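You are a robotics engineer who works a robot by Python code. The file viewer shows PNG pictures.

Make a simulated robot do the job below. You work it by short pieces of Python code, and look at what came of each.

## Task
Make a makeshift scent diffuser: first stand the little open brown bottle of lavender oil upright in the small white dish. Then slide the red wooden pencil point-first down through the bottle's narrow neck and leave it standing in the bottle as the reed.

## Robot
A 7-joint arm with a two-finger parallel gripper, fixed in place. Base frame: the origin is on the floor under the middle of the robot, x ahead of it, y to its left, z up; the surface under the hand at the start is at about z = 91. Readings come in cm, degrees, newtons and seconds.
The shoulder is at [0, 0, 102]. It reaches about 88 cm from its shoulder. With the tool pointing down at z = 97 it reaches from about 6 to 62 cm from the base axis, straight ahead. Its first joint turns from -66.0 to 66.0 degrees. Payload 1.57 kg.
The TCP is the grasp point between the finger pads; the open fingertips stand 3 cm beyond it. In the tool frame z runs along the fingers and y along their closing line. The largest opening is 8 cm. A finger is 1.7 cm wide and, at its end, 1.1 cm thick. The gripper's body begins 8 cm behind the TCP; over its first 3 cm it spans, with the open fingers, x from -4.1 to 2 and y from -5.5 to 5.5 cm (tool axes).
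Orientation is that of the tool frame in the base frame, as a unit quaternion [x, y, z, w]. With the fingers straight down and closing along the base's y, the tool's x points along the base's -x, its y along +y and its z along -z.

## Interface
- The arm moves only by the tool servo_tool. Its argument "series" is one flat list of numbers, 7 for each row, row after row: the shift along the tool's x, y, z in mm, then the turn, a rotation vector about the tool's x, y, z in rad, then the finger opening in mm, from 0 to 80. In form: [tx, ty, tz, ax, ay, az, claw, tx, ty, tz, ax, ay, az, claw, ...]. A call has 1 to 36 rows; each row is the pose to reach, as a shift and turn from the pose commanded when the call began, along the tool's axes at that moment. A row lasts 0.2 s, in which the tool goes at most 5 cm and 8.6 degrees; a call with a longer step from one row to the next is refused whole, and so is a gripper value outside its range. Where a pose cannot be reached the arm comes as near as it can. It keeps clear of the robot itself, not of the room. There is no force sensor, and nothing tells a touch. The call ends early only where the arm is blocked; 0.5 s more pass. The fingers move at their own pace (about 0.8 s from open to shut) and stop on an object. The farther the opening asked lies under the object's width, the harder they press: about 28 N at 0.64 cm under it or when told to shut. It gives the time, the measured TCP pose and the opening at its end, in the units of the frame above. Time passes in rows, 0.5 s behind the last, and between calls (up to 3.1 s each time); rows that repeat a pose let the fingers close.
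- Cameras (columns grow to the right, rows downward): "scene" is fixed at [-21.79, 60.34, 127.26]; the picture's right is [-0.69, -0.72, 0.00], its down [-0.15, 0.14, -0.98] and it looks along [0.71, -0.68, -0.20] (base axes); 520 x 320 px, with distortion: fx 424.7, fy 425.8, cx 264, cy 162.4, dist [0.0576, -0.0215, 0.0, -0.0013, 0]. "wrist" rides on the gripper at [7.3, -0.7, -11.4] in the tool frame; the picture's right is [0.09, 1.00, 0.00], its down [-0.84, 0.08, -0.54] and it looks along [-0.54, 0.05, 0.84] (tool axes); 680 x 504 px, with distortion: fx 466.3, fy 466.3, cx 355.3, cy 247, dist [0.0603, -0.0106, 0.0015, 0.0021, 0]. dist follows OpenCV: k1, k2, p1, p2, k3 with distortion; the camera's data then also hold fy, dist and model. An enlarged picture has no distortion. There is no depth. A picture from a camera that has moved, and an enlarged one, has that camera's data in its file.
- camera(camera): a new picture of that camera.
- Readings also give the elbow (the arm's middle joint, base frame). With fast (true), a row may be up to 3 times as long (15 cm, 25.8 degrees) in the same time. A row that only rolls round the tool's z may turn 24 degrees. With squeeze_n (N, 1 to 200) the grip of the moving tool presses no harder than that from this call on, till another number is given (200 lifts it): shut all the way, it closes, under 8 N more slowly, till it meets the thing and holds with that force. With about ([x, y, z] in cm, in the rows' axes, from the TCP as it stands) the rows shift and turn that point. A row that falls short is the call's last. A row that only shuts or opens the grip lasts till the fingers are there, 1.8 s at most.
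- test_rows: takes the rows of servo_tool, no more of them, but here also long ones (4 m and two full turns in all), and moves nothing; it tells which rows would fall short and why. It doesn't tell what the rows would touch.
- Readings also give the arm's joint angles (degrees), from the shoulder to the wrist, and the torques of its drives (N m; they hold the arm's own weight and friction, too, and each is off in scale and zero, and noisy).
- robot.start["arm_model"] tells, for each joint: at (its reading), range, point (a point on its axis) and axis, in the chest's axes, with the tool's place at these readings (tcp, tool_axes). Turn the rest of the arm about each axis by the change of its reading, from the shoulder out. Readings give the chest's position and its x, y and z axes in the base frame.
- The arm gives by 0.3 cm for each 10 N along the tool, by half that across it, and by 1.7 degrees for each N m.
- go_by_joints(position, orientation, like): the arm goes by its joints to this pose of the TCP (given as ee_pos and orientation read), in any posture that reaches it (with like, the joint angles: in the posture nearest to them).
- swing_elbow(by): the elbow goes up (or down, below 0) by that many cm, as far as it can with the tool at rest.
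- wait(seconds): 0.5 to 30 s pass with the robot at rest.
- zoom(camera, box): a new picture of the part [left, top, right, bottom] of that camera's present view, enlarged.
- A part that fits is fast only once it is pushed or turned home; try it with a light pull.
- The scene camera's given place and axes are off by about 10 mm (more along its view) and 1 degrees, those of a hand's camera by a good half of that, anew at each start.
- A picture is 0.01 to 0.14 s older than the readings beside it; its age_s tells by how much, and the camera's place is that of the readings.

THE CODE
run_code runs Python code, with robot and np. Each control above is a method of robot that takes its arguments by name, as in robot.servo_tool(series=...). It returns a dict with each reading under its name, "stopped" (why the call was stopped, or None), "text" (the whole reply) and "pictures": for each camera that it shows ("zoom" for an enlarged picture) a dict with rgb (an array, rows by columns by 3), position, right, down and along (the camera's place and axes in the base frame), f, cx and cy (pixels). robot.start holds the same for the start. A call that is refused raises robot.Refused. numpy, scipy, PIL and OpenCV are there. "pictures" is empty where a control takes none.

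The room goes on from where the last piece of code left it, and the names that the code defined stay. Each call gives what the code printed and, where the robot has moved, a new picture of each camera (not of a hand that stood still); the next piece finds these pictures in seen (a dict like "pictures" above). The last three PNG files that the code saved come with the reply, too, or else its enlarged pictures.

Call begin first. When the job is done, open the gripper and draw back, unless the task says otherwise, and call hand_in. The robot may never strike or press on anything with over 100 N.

Request:
begin()

```text
The code runs in /workdir/runs/start0.
clock: 0.0
ee_pos: [31.62, -3.43, 125.9]
orientation: [0.0, 1.0, 0.0, 0.0]
grip_width: 8.02
joint angles: [6.3, 2.0, -0.3, 75.5, 0.0, 102.8, -6.3]
joint torques: [0.52, -5.52, -5.22, -4.02, 0.0, 0.02, -0.06]
elbow: [3.87, -0.41, 138.95]
chest position: [-0.07, -0.07, 102.0]
chest axes: [[1.0, 0.0004, 0.0], [-0.0004, 1.0, 0.0], [0.0, 0.0, 1.0]]
at 0 s; pictures: scene, wrist
```

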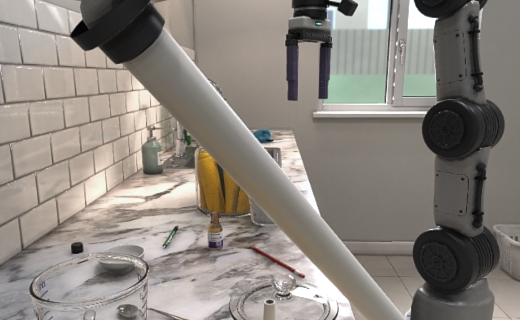

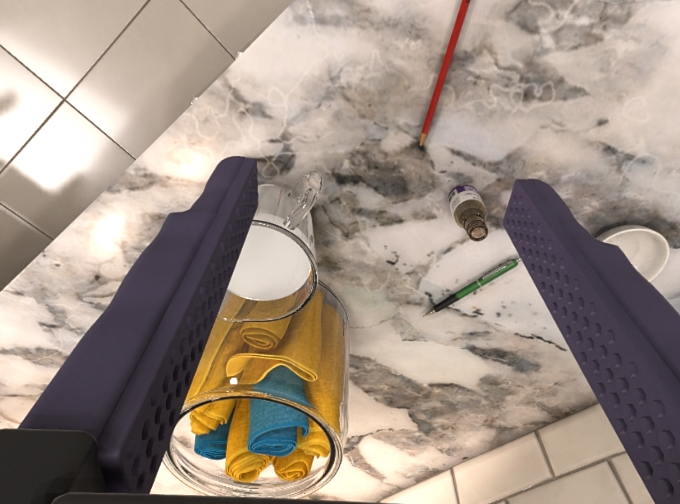

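```python
import json
from PIL import Image
s=robot.start
for k,v in s.items():
    if k!='pictures': print(k,v)
for c,p in s['pictures'].items():
    print(c,{k:v for k,v in p.items() if k!='rgb'})
    Image.fromarray(p['rgb']).resize((p['rgb'].shape[1]*2,p['rgb'].shape[0]*2),Image.LANCZOS).save(f'{c}0.png')
```

```text
stopped None
text clock: 0.0
ee_pos: [31.62, -3.43, 125.9]
orientation: [0.0, 1.0, 0.0, 0.0]
grip_width: 8.02
joint angles: [6.3, 2.0, -0.3, 75.5, 0.0, 102.8, -6.3]
joint torques: [0.52, -5.52, -5.22, -4.02, 0.0, 0.02, -0.06]
elbow: [3.87, -0.41, 138.95]
chest position: [-0.07, -0.07, 102.0]
chest axes: [[1.0, 0.0004, 0.0], [-0.0004, 1.0, 0.0], [0.0, 0.0, 1.0]]
clock 0.0
ee_pos [31.62, -3.43, 125.9]
orientation [0.0, 1.0, 0.0, 0.0]
grip_width 8.02
joint angles [6.3, 2.0, -0.3, 75.5, 0.0, 102.8, -6.3]
joint torques [0.52, -5.52, -5.22, -4.02, 0.0, 0.02, -0.06]
elbow [3.87, -0.41, 138.95]
chest position [-0.07, -0.07, 102.0]
chest axes [[1.0, 0.0004, 0.0], [-0.0004, 1.0, 0.0], [0.0, 0.0, 1.0]]
arm_model {'at': [6.28, 2.01, -0.29, 75.51, 0.0, 102.78, -6.3], 'range': [[-64.0, 64.0], [-84.0, 118.0], [-26.0, 95.0], [2.0, 147.0], [-164.0, 164.0], [-115.0, 115.0], [-172.0, 172.0]], 'point': [[0.0, 0.0, -11.8], [0.0, 0.0, 0.0], [0.64, -0.07, 18.47], [4.04, -0.44, 36.85], [12.42, -1.37, 41.7], [31.56, -3.47, 46.07], [31.56, -3.47, 39.47]], 'axis': [[0.0, 0.0, -1.0], [0.1093, 0.994, 0.0], [0.1093, 0.994, 0.0], [0.1093, 0.994, 0.0], [0.9694, -0.1066, 0.2211], [0.1094, 0.994, -0.0001], [-0.0001, -0.0001, -1.0]], 'slides': [False, False, False, False, False, False, False], 'tcp': [31.56, -3.47, 23.97], 'tool_axes': [[-1.0, -0.0004, 0.0001], [-0.0004, 1.0, -0.0001], [-0.0001, -0.0001, -1.0]]}
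scene {'position': array([-21.79,  60.34, 127.26]), 'right': array([-0.6933, -0.7207,  0.    ]), 'down': array([-0.1453,  0.1398, -0.9795]), 'along': array([ 0.7059, -0.679 , -0.2017]), 'f': 424.7, 'cx': 264.0, 'cy': 162.4, 'fy': 425.8, 'dist': array([ 0.0576, -0.0215,  0.    , -0.0013,  0.    ]), 'model': 'radial', 'age_s': 0.097}
wrist {'position': array([ 24.22,  -4.12, 137.56]), 'right': array([-9.300e-02,  9.957e-01,  1.000e-04]), 'down': array([0.8366, 0.078 , 0.5423]), 'along': array([ 0.54  ,  0.0506, -0.8402]), 'f': 466.3, 'cx': 355.3, 'cy': 247.0, 'fy': 466.3, 'dist': array([ 0.0603, -0.0106,  0.0015,  0.0021,  0.    ]), 'model': 'radial', 'age_s': 0.028}
at 0 s; pictures: scene0.png, wrist0.png
```

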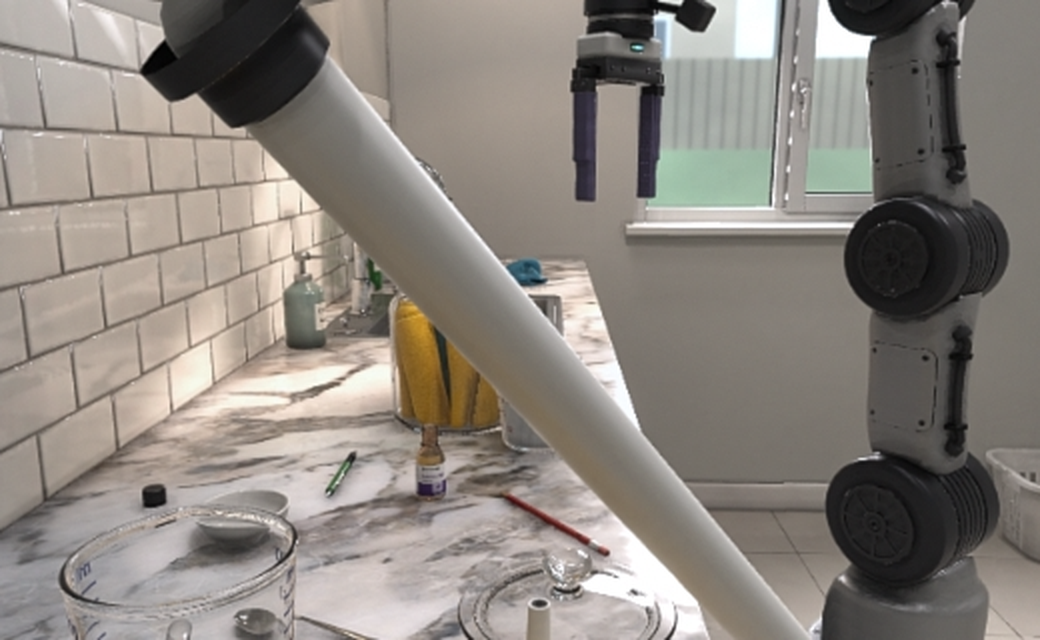

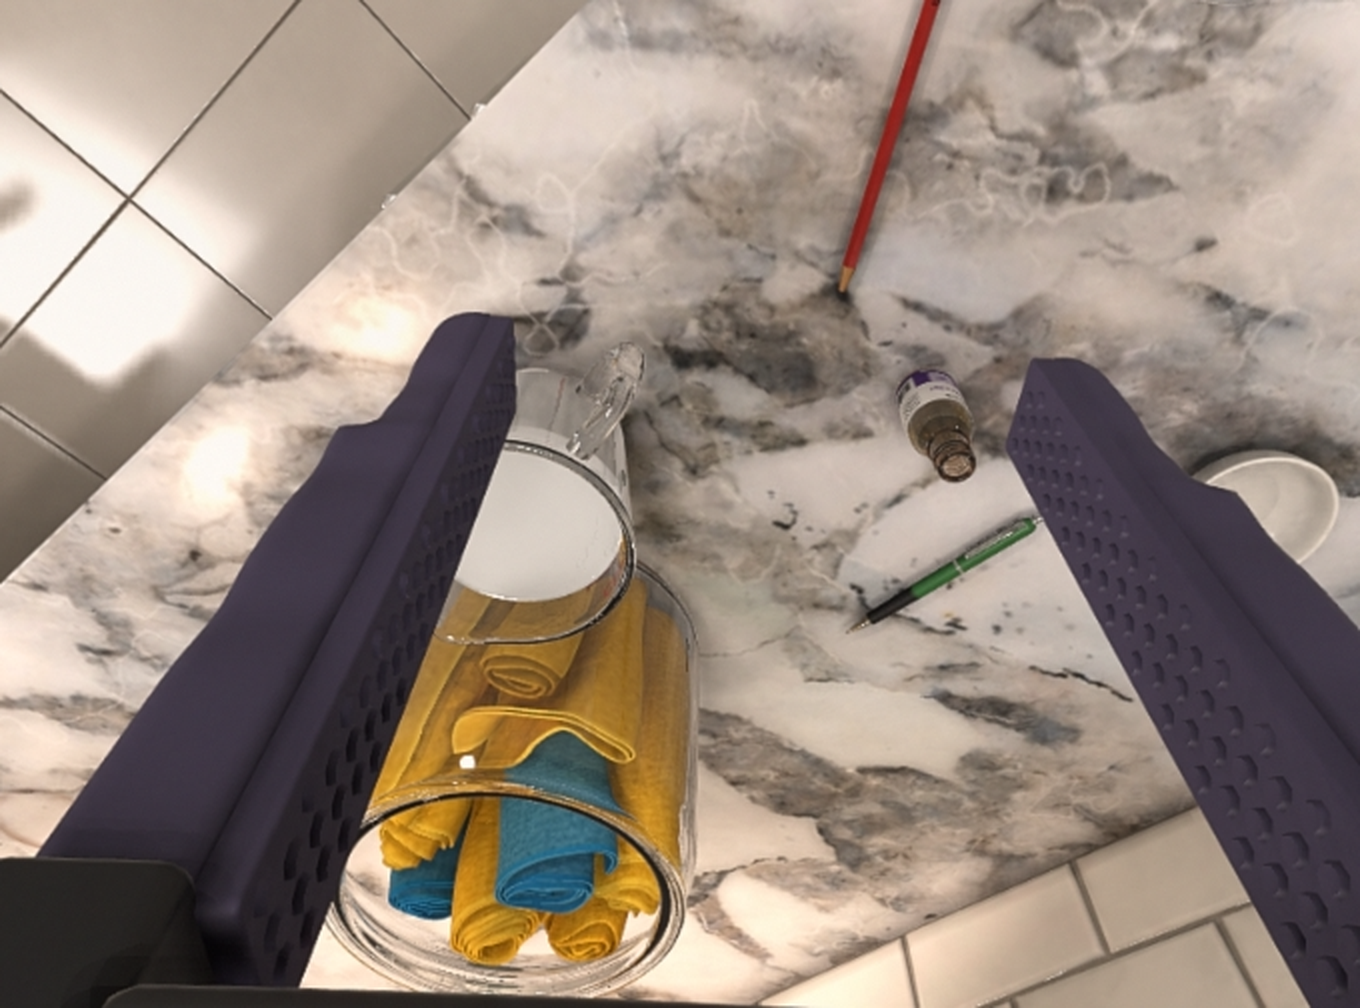

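```python
import cv2
from scipy.spatial.transform import Rotation as R, Slerp
np.set_printoptions(precision=2,suppress=True,linewidth=150)
def Kd(p):
    K=np.array([[p['f'],0,p['cx']],[0,p.get('fy',p['f']),p['cy']],[0,0,1.]])
    d=np.array(p.get('dist',np.zeros(5)),float) if p.get('dist') is not None else np.zeros(5)
    return K,d
def ray(p,u,v):
    K,d=Kd(p)
    x,y=cv2.undistortPoints(np.array([[[u,v]]],float),K,d)[0,0]
    r=x*np.array(p['right'])+y*np.array(p['down'])+np.array(p['along'])
    return np.array(p['position'],float),r/np.linalg.norm(r)
def onz(p,u,v,z):
    o,r=ray(p,u,v); return o+r*(z-o[2])/r[2]
def proj(p,X):
    K,d=Kd(p); X=np.atleast_2d(np.array(X,float))-p['position']
    C=np.stack([X@p['right'],X@p['down'],X@p['along']],1)
    return cv2.projectPoints(C,np.zeros(3),np.zeros(3),K,d)[0][:,0].squeeze()
def tri(obs):
    A=np.zeros((3,3));b=np.zeros(3);rs=[]
    for p,u,v in obs:
        o,r=ray(p,u,v);M=np.eye(3)-np.outer(r,r);A+=M;b+=M@o;rs.append((o,M))
    X=np.linalg.solve(A,b)
    return X,np.array([np.linalg.norm(M@(X-o)) for o,M in rs])
def save(p,name,k=2):
    im=Image.fromarray(p['rgb'])
    if k!=1: im=im.resize((int(im.width*k),int(im.height*k)),Image.LANCZOS)
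    im.save(name)
W0=s['pictures']['wrist'];S0=s['pictures']['scene']
for n,(u,v) in dict(tip=(421.5,147),pencil_up=(466,0),botbase=(463,198),dish=(630,255),pen=(425,316),pen2=(520,260),mug=(270,215),jar=(280,340)).items():
    print(n,onz(W0,u,v,91))
print('mouth',tri([(W0,478,232),(S0,215,213)]))
for n,(u,v) in dict(tip=(250,246),end=(303,276),bot=(215.5,247),dish=(121,264),cap=(77,251),lid=(284,308),).items():
    print(n,onz(S0,u,v,91))
z=robot.zoom(camera='scene',box=[0,160,260,320]); save(z['pictures']['zoom'],'z1.png',1)
z=robot.zoom(camera='scene',box=[180,160,440,320]); save(z['pictures']['zoom'],'z2.png',1)
print({k:v for k,v in z['pictures']['zoom'].items() if k!='rgb'},z['pictures']['zoom']['rgb'].shape)
z=robot.zoom(camera='wrist',box=[410,160,530,260]); save(z['pictures']['zoom'],'z3.png',1)
```

```text
tip [41.17  4.38 91.  ]
pencil_up [27.65  5.9  91.  ]
botbase [46.59  9.96 91.  ]
dish [52.23 30.91 91.  ]
pen [63.99  8.76 91.  ]
pen2 [54.15 18.51 91.  ]
mug [ 50.73 -11.38  91.  ]
jar [ 70.05 -10.11  91.  ]
mouth (array([45.83,  9.5 , 99.41]), array([0.14, 0.14]))
tip [42.72  2.49 91.  ]
end [25.61  4.78 91.  ]
bot [47.49  8.17 91.  ]
dish [53.77 26.37 91.  ]
cap [66.16 29.98 91.  ]
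lid [20.54 15.21 91.  ]
{'position': array([-21.79,  60.34, 127.26]), 'right': array([-0.69, -0.72,  0.  ]), 'down': array([-0.15,  0.14, -0.98]), 'along': array([ 0.71, -0.68, -0.2 ]), 'f': 854.5, 'cx': 168.4, 'cy': 5.8, 'age_s': 0.097} (321, 520, 3)
at 0 s; pictures: z1.png, z2.png, z3.png
```

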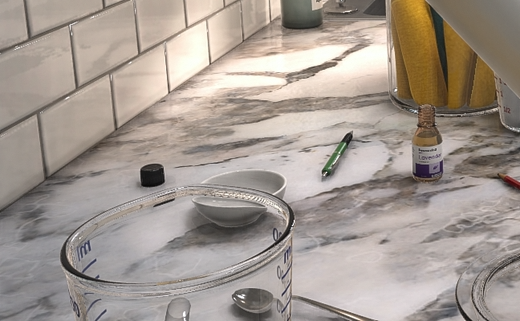

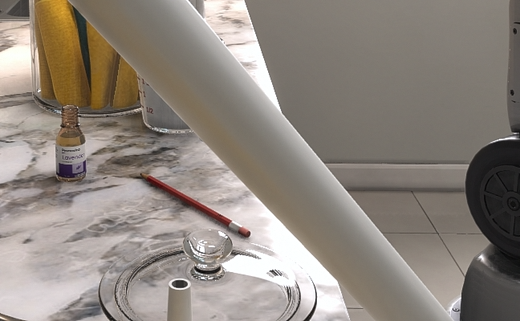

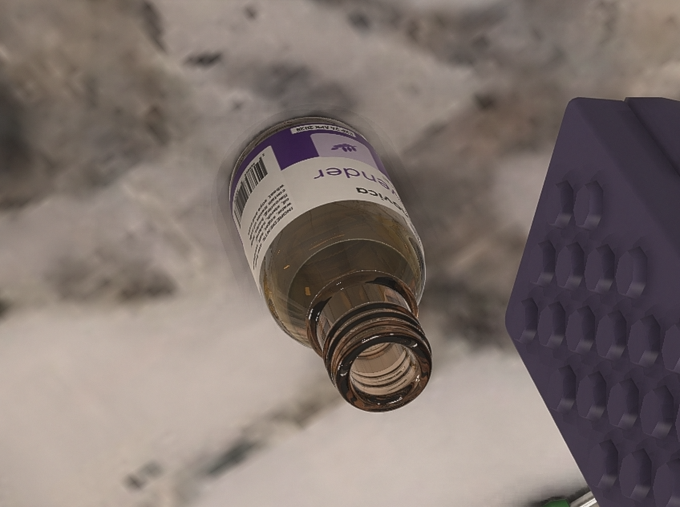

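```python
class St: pass
st=St(); st.p=np.array(s['ee_pos'],float); st.R=R.from_quat(s['orientation']); st.g=80.; st.last=s
def rows_for(poses,p0=None,R0=None):
    p0=st.p if p0 is None else p0; R0=st.R if R0 is None else R0
    out=[]
    for p,Rm,g in poses:
        out+=list(R0.inv().apply(np.array(p)-p0)*10)+list((R0.inv()*Rm).as_rotvec())+[g]
    return [float(x) for x in out]
def interp(p0,R0,p1,R1,g,step=2.5,astep=6.,smooth=True):
    p1=np.array(p1,float)
    d=np.linalg.norm(p1-p0); rv=(R0.inv()*R1).as_rotvec(); a=np.degrees(np.linalg.norm(rv))
    n0=max(d/step,a/astep)
    n=max(1,int(np.ceil(n0*(1.35 if smooth else 1))))
    out=[]
    for i in range(1,n+1):
        t=i/n
        if smooth: t=0.4*t+0.6*(3*t*t-2*t**3)
        out.append((p0+(p1-p0)*t,R0*R.from_rotvec(rv*t),g))
    return out
def report(r):
    st.last=r
    e=(st.R.inv()*R.from_quat(r['orientation'])).as_rotvec()
    print('t',r['clock'],'pos',r['ee_pos'],'err',np.array(r['ee_pos'])-st.p,'aerr',np.degrees(e),'grip',r['grip_width'],'stopped',r['stopped'],'\n   q',r['joint angles'],'tau',r['joint torques'],'elbow',r['elbow'])
def run(poses,**kw):
    r=None
    while poses:
        ch,poses=poses[:36],poses[36:]
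        r=robot.servo_tool(series=rows_for(ch),**kw)
        st.p,st.R,st.g=np.array(ch[-1][0],float),ch[-1][1],ch[-1][2]
        if r['stopped']:
            print('STOPPED',r['text']); st.last=r
            st.p=np.array(r['ee_pos'],float); st.R=R.from_quat(r['orientation'])
            return r
    report(r); return r
def move(p=None,Rm=None,g=None,step=2.5,astep=6.,**kw):
    p=st.p if p is None else np.array(p,float); Rm=st.R if Rm is None else Rm; g=st.g if g is None else g
    return run(interp(st.p,st.R,p,Rm,g,step,astep),**kw)
def test(poses):
    r=robot.test_rows(series=rows_for([(p,Rm,st.g) for p,Rm in poses])); print(r['text']); return r
RD=R.from_quat([0,1,0,0])
def down(yaw=0,pitch=0):
    # yaw about base z; pitch>0 : fingers lean forward (away from the base)
    return R.from_euler('z',yaw,degrees=True)*R.from_euler('y',-pitch,degrees=True)*RD
def cam(c='wrist'): return robot.camera(camera=c)['pictures'][c]
def zoom(c,box): return robot.zoom(camera=c,box=[int(round(b)) for b in box])['pictures']['zoom']
def zoom_at(c,p,X,w):
    u,v=proj(p,X); H,W=p['rgb'].shape[:2]; h=w*H/W
    l=min(max(u-w/2,0),W-w); t=min(max(v-h/2,0),H-h)
    return zoom(c,[l,t,l+w,t+h])
print(down(0,30).as_matrix())
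r=move([33,10,126],down(25,0))
print(r['text'])
W1=cam(); save(W1,'w.png')
```

```text
[[-0.87  0.    0.5 ]
 [ 0.    1.    0.  ]
 [-0.5   0.   -0.87]]
t 2.0 pos [32.87, 9.89, 126.12] err [-0.13 -0.11  0.12] aerr [-0.11 -0.02  0.04] grip 8.02 stopped None 
   q [-16.7, 6.6, -0.6, 70.0, 0.1, 104.0, -8.3] tau [0.72, -6.7, -5.17, -3.69, 0.06, -0.09, -0.1] elbow [6.55, 1.81, 138.4]
clock: 2.0
ee_pos: [32.87, 9.89, 126.12]
orientation: [-0.216, 0.976, 0.001, 0.0]
grip_width: 8.02
joint angles: [-16.7, 6.6, -0.6, 70.0, 0.1, 104.0, -8.3]
joint torques: [0.72, -6.7, -5.17, -3.69, 0.06, -0.09, -0.1]
elbow: [6.55, 1.81, 138.4]
joints allow a turn about the tool's z of: [180.0, -160.0]
chest position: [-0.07, -0.07, 102.0]
chest axes: [[1.0, 0.0, 0.0], [0.0, 1.0, 0.0], [0.0, 0.0, 1.0]]
at 2 s; pictures: scene, wrist, w.png
```

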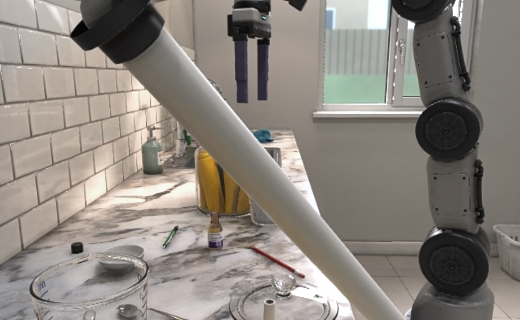

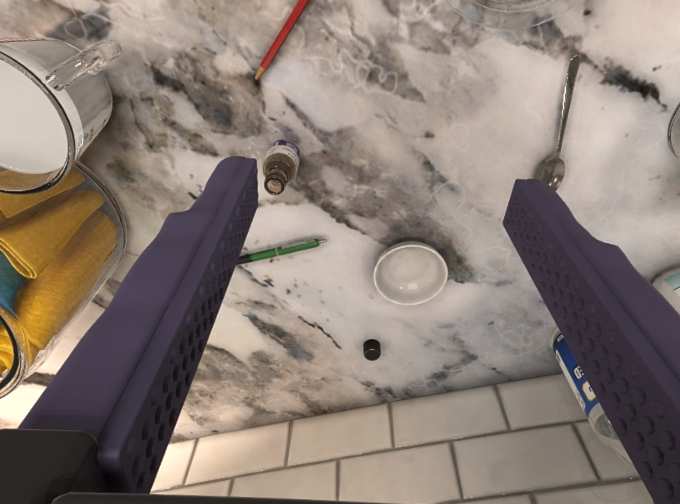

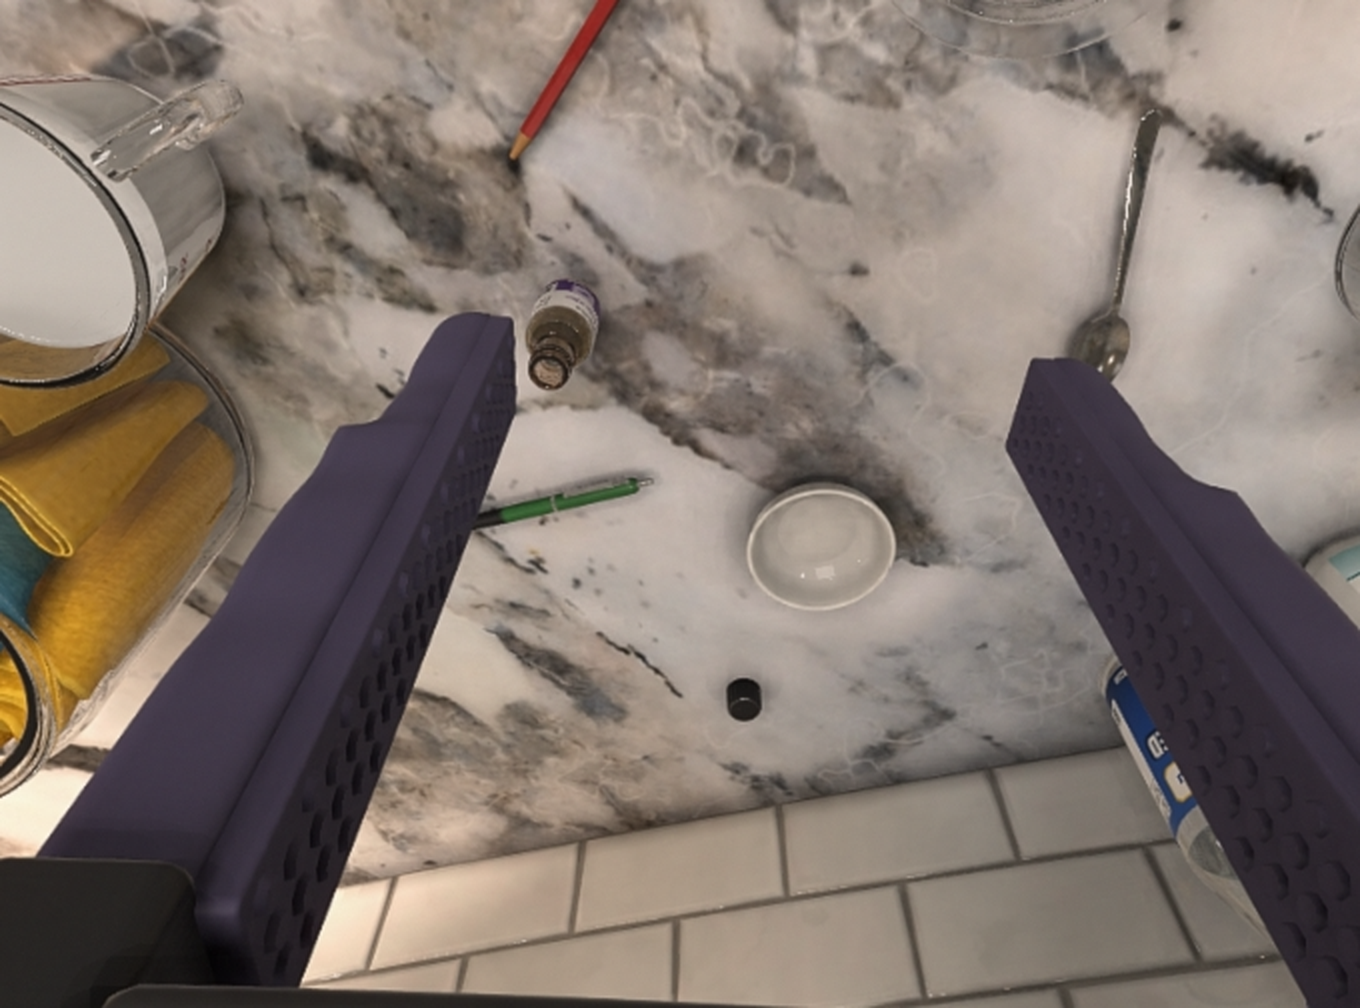

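```python
print('mouth',tri([(W0,477.5,232),(W1,274.5,185)]))
print('tip',tri([(W0,421.5,146.5),(W1,256.5,79.5)]))
print('pen clicker',onz(W1,326,241,91.4))
print('dish',onz(W1,410.5,273,94),onz(W1,374,273,94),onz(W1,447.5,273,94))
print('cap',onz(W1,372,350,92))
print('wall',onz(W1,200,437,91),onz(W1,560,374,91))
print('spoon',onz(W1,575,57,91),onz(W1,550,175,91))
zd=zoom('wrist',[350,228,470,318]); save(zd,'z1.png',1)
r=move([25,15,128],down(85,0),astep=7)
W2=cam(); save(W2,'w.png')
```

```text
mouth (array([ 45.2 ,   9.13, 100.63]), array([0.06, 0.06]))
tip (array([39.94,  3.85, 93.95]), array([0.1, 0.1]))
pen clicker [53.24 18.08 91.4 ]
dish [50.65 27.92 94.  ] [52.78 24.29 94.  ] [48.5  31.58 94.  ]
cap [65.05 31.59 92.  ]
wall [95.62 18.43 91.  ] [56.26 57.37 91.  ]
spoon [24.08 28.54 91.  ] [34.01 34.94 91.  ]
t 4.7 pos [24.8, 14.93, 128.15] err [-0.2  -0.07  0.15] aerr [0.08 0.08 0.11] grip 8.02 stopped None 
   q [-31.1, -0.8, -0.9, 74.8, -0.2, 106.8, -53.8] tau [0.8, -4.12, -4.88, -4.14, 0.0, 0.09, -0.09] elbow [1.94, 0.82, 138.9]
at 5 s; pictures: scene, wrist, z1.png, w.png
```

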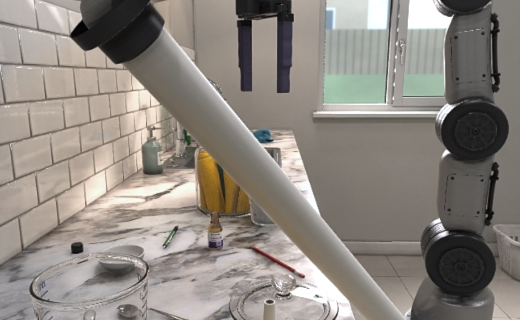

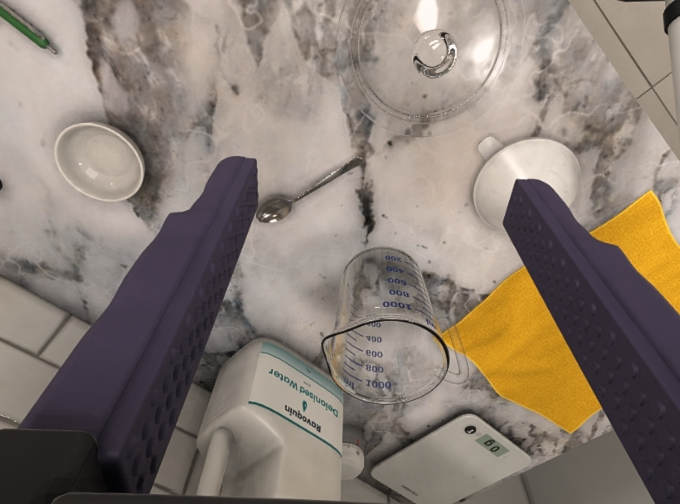

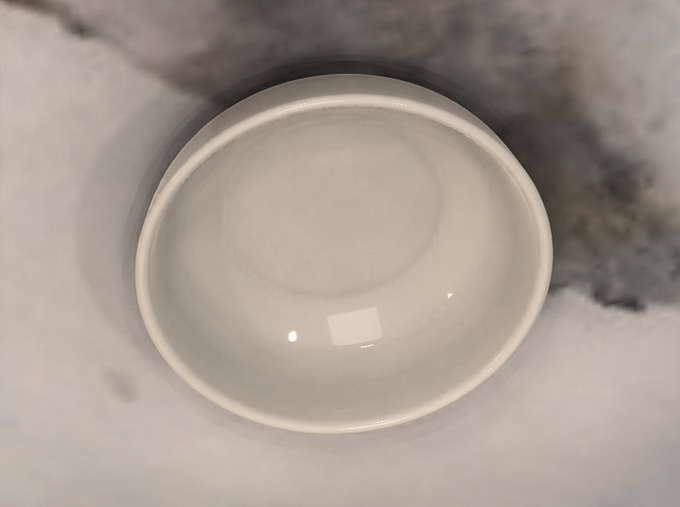

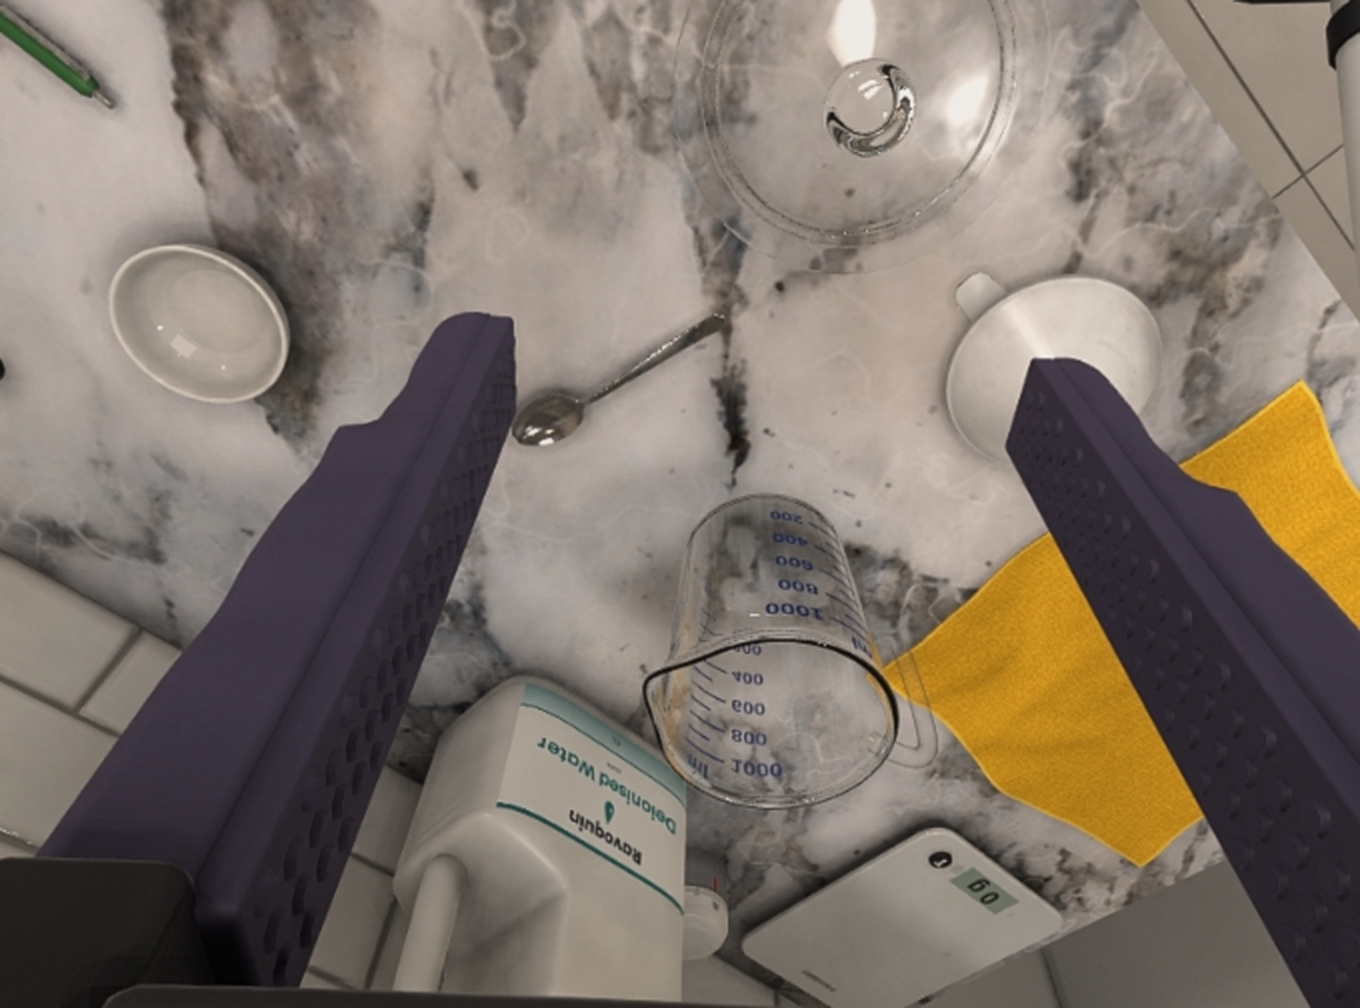

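```python
views=[]
def Rc(p): return np.stack([p['right'],p['down'],p['along']],1)
def grab(name=None):
    r=robot.camera(camera='wrist'); p=r['pictures']['wrist']
    ee=r if 'ee_pos' in r else st.last
    p['ee']=np.array(ee['ee_pos']); p['eq']=np.array(ee['orientation']); p['cp']=st.p.copy(); p['cR']=st.R; p['q']=ee['joint angles']
    views.append(p)
    Rt=R.from_quat(p['eq'])
    print('view',len(views)-1,'cam in tool',Rt.inv().apply(p['position']-p['ee']),'vs cmd',st.R.inv().apply(p['position']-st.p), np.degrees(R.from_matrix(Rt.inv().as_matrix()@Rc(p)).as_rotvec()))
    if name: save(p,name)
    return p
W0['ee']=np.array(s['ee_pos']);W0['eq']=np.array(s['orientation']);W0['cp']=W0['ee'];W0['cR']=RD;views.append(W0)
W1['ee']=np.array([32.87,9.89,126.12]);W1['eq']=np.array([-0.216,0.976,0.001,0.0]);W1['cp']=np.array([33,10,126.]);W1['cR']=down(25);views.append(W1)
print(down(25).inv().apply(W1['position']-W1['ee']))
print(robot.camera(camera='wrist').keys())
grab()
move([40,12,116],down(70,0)); grab('a.png')
move([45,24,114],down(25,-10)); grab('b.png')
move([42,22,114],down(-45,0)); grab('c.png')
```

```text
[  7.22  -0.57 -11.55]
dict_keys(['stopped', 'text', 'taken', 'pictures'])
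view 2 cam in tool [  7.23  -0.7  -11.42] vs cmd [  7.31  -0.48 -11.58] [-26.55 -24.14  82.25]
t 7.4 pos [39.91, 11.95, 115.98] err [-0.09 -0.05 -0.02] aerr [-0.03 -0.16  0.2 ] grip 8.02 stopped None 
   q [-16.6, 12.1, 6.6, 74.0, 0.2, 87.2, -53.3] tau [0.56, -8.76, -6.4, -4.09, -0.11, -0.05, -0.07] elbow [11.7, 3.72, 136.81]
view 3 cam in tool [  7.16  -0.68 -11.63] vs cmd [  7.28  -0.59 -11.59] [-26.69 -24.28  81.97]
t 10.1 pos [44.91, 24.01, 114.1] err [-0.09  0.01  0.1 ] aerr [ 0.02 -0.   -0.06] grip 8.02 stopped None 
   q [-27.9, 42.7, -2.4, 39.5, 0.4, 110.3, 2.9] tau [0.86, -12.77, -7.55, -3.55, 0.02, 0.11, -0.09] elbow [23.48, 12.56, 127.81]
view 4 cam in tool [  7.34  -0.73 -11.45] vs cmd [  7.43  -0.69 -11.53] [-26.41 -24.31  82.07]
t 13.6 pos [41.88, 21.97, 113.89] err [-0.12 -0.03 -0.11] aerr [-0.06  0.15 -0.23] grip 8.02 stopped None 
   q [-27.6, 22.2, 5.9, 63.4, 0.1, 88.5, 72.4] tau [0.25, -9.69, -7.77, -4.64, -0.02, 0.11, -0.08] elbow [16.25, 8.24, 134.21]
view 5 cam in tool [  7.25  -0.57 -11.64] vs cmd [  7.28  -0.72 -11.55] [-26.54 -24.3   82.19]
at 14 s; pictures: scene, wrist, a.png, b.png, c.png
```

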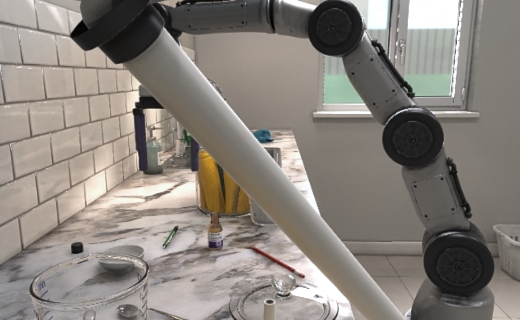

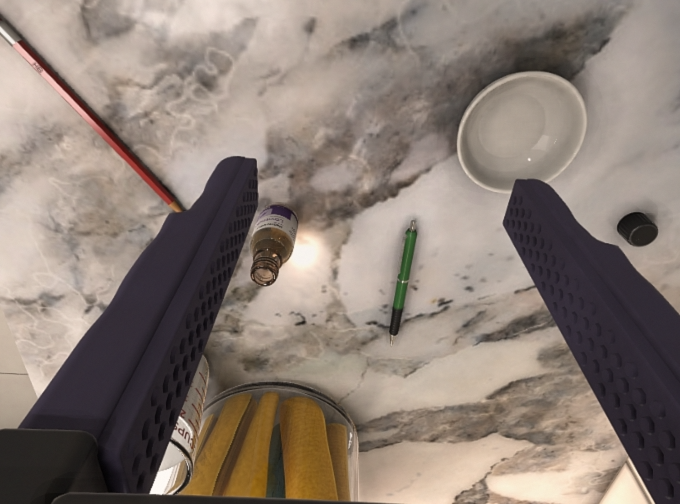

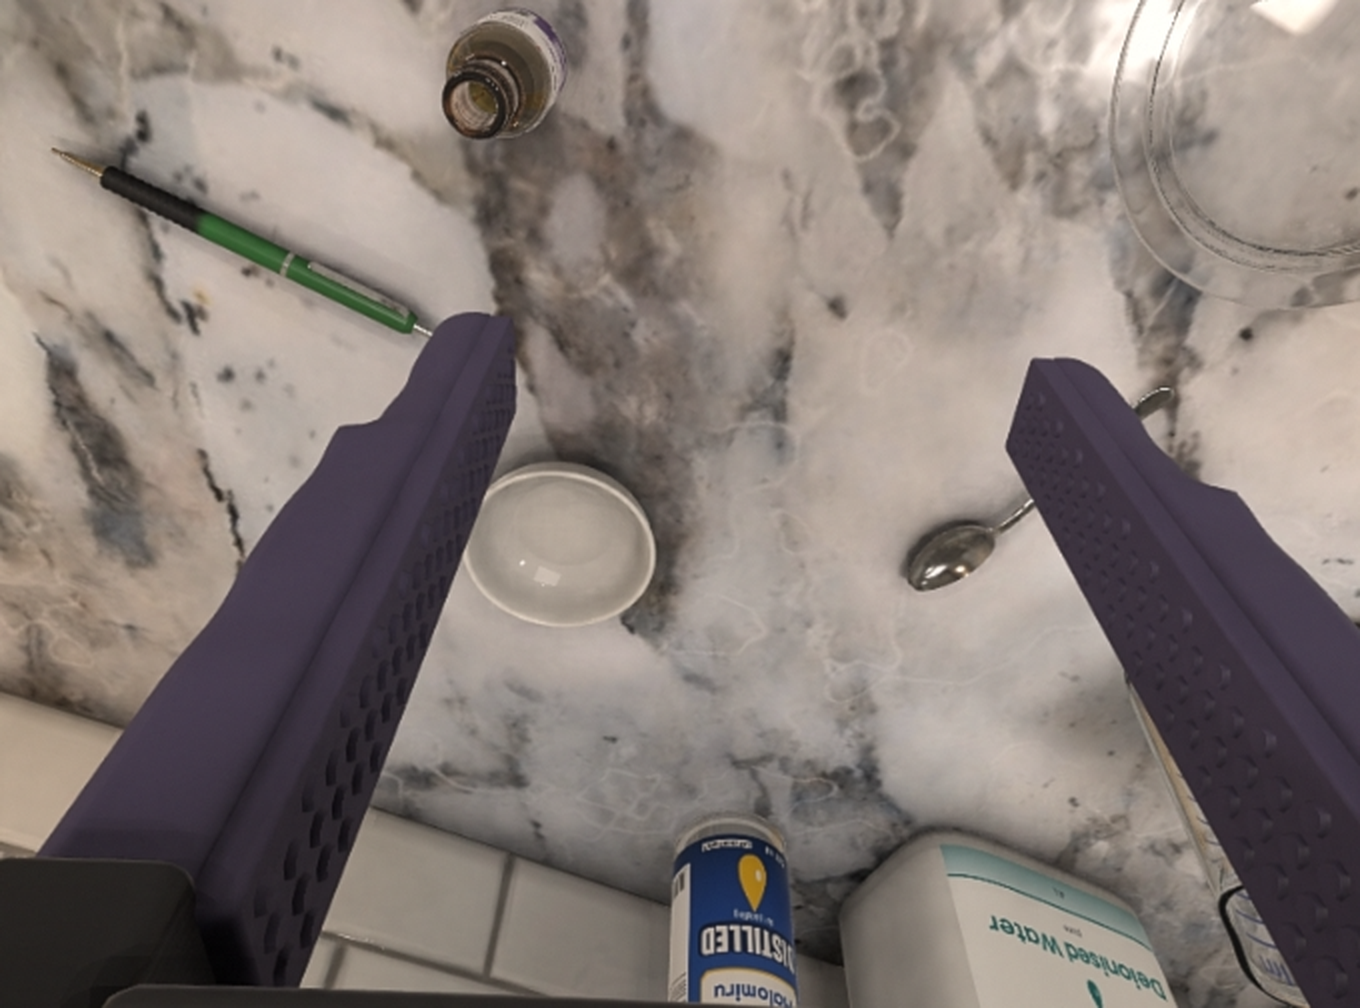

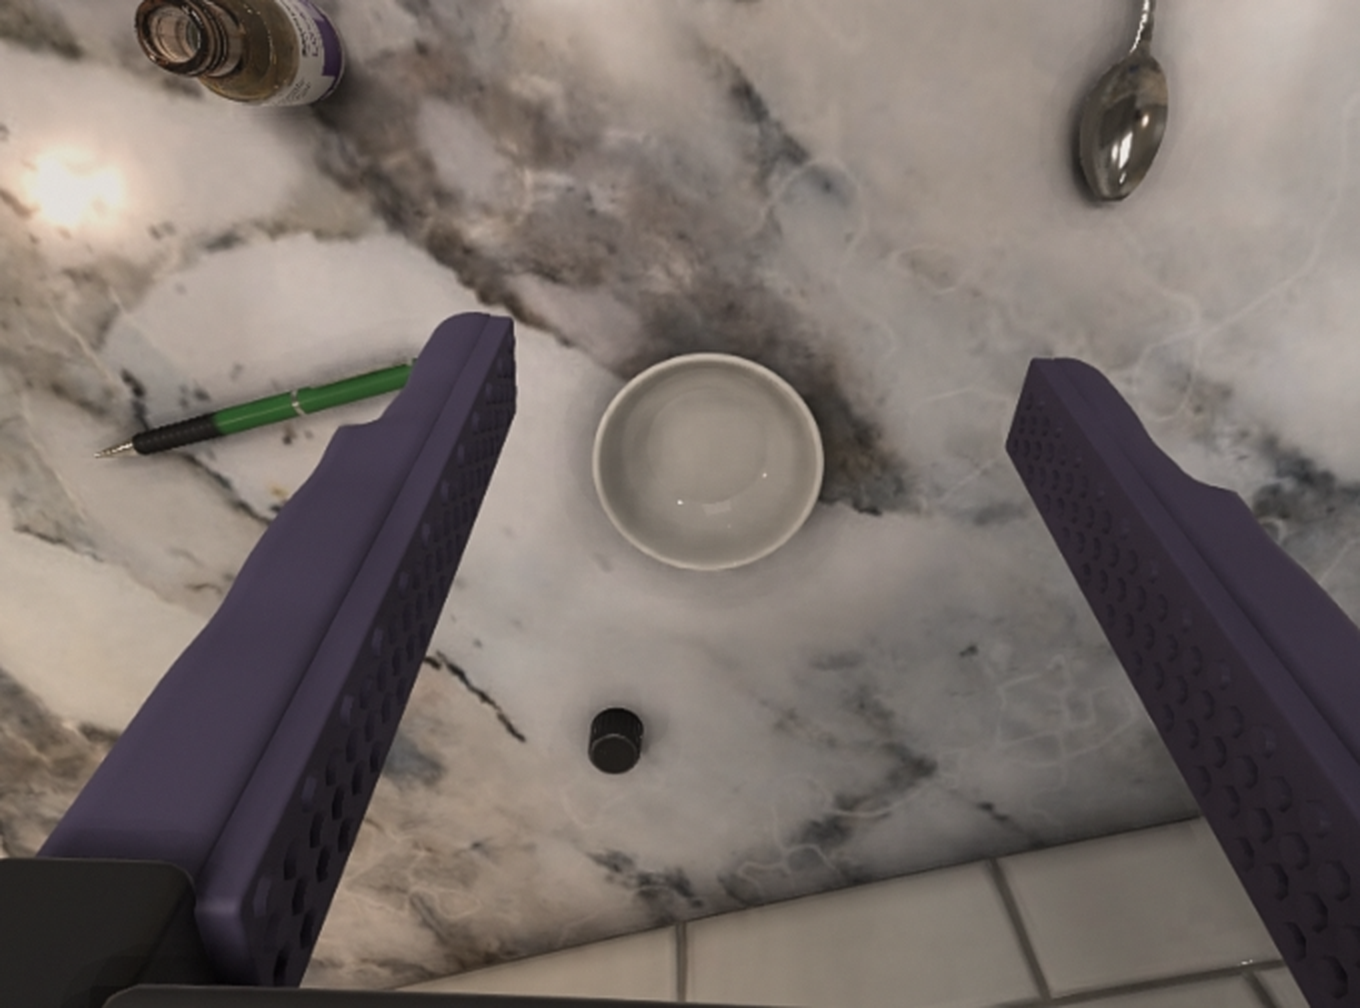

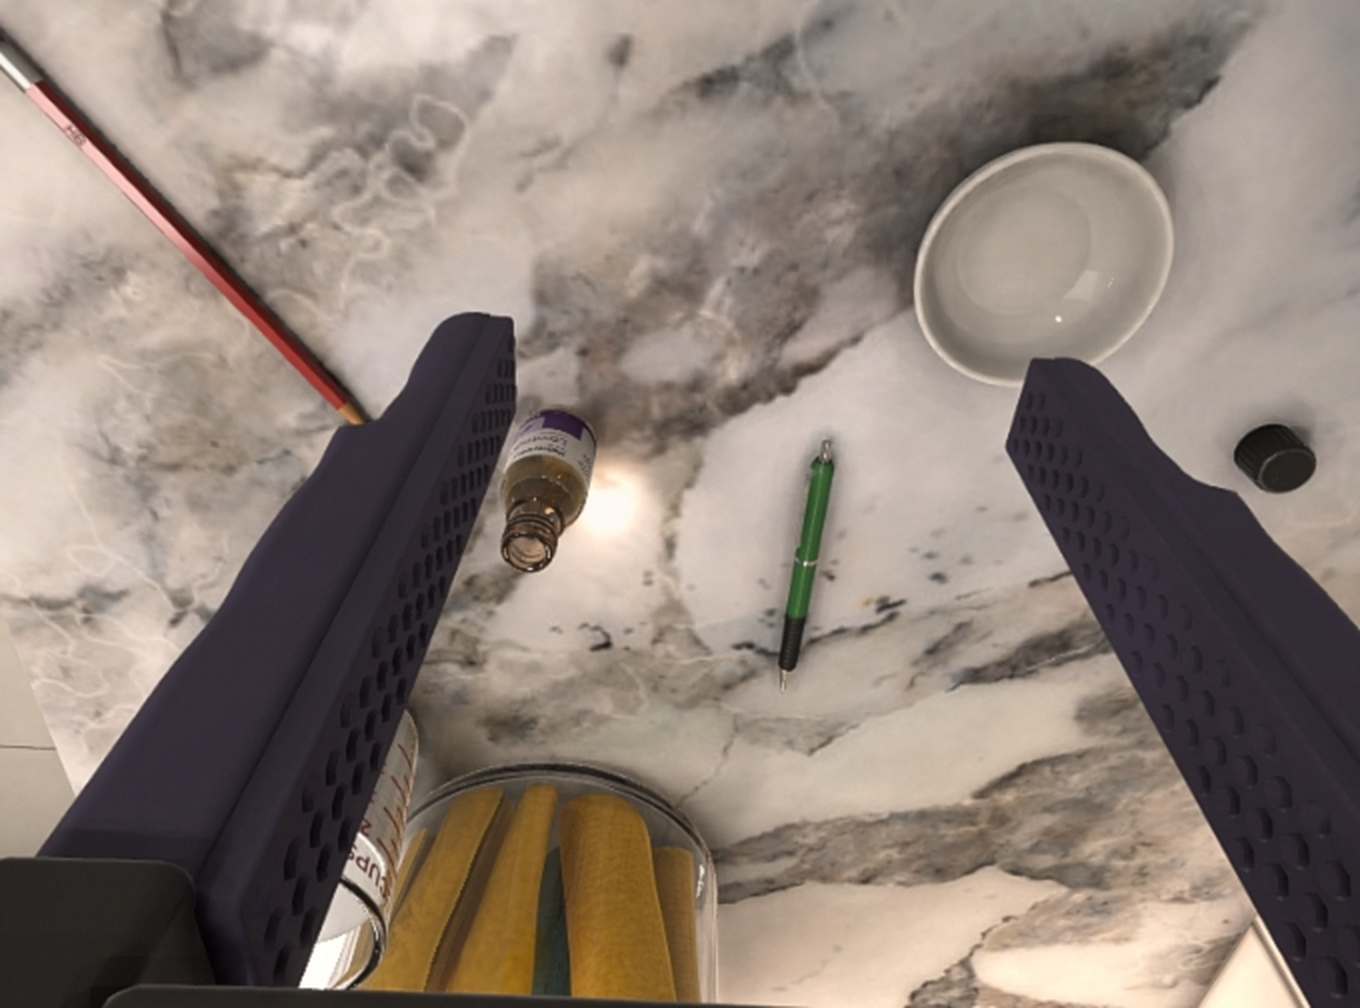

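```python
move([38,16,112],down(10,20)); grab('a.png')
move([30,10,112],down(-20,-20)); grab('b.png')
move([34,10,113],down(80,0),astep=8); grab()
move([33,8,113],down(150,0),astep=8); grab('c.png')
```

```text
t 16.9 pos [37.98, 15.94, 112.05] err [-0.02 -0.06  0.05] aerr [ 0.01 -0.   -0.02] grip 8.02 stopped None 
   q [-25.6, -4.6, 16.2, 94.2, -6.4, 55.0, 18.2] tau [0.78, -5.38, -6.62, -4.67, -0.02, -0.32, -0.1] elbow [4.41, 2.04, 137.82]
view 6 cam in tool [  7.49  -0.63 -11.57] vs cmd [  7.5   -0.69 -11.63] [-26.64 -24.04  82.18]
t 19.7 pos [29.94, 9.99, 112.17] err [-0.06 -0.01  0.17] aerr [ 0.13 -0.03  0.02] grip 8.02 stopped None 
   q [-11.3, 3.5, 12.4, 88.8, 10.2, 92.5, 30.4] tau [0.38, -6.88, -6.07, -3.7, 0.06, 0.25, -0.09] elbow [8.91, 1.99, 137.53]
view 7 cam in tool [  7.47  -0.65 -11.31] vs cmd [  7.58  -0.66 -11.45] [-26.48 -24.21  82.32]
t 23.7 pos [33.99, 9.91, 113.14] err [-0.01 -0.09  0.14] aerr [-0.   -0.   -0.18] grip 8.02 stopped None 
   q [-16.4, -1.1, 13.2, 89.1, 0.0, 78.9, -63.8] tau [0.17, -6.62, -6.05, -3.97, -0.13, -0.05, -0.09] elbow [6.18, 1.73, 138.03]
view 8 cam in tool [  7.2   -0.46 -11.38] vs cmd [  7.29  -0.49 -11.52] [-26.54 -24.14  82.3 ]
t 26.4 pos [32.89, 7.93, 113.12] err [-0.11 -0.07  0.12] aerr [-0.14 -0.08  0.02] grip 8.02 stopped None 
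   q [-13.6, -3.7, 13.8, 91.4, 0.0, 78.6, -136.5] tau [0.94, -5.55, -6.15, -4.37, -0.02, -0.02, -0.05] elbow [4.59, 1.18, 137.76]
view 9 cam in tool [  7.29  -0.84 -11.32] vs cmd [  7.24  -0.75 -11.43] [-26.58 -24.32  82.06]
at 26 s; pictures: scene, wrist, a.png, b.png, c.png
```

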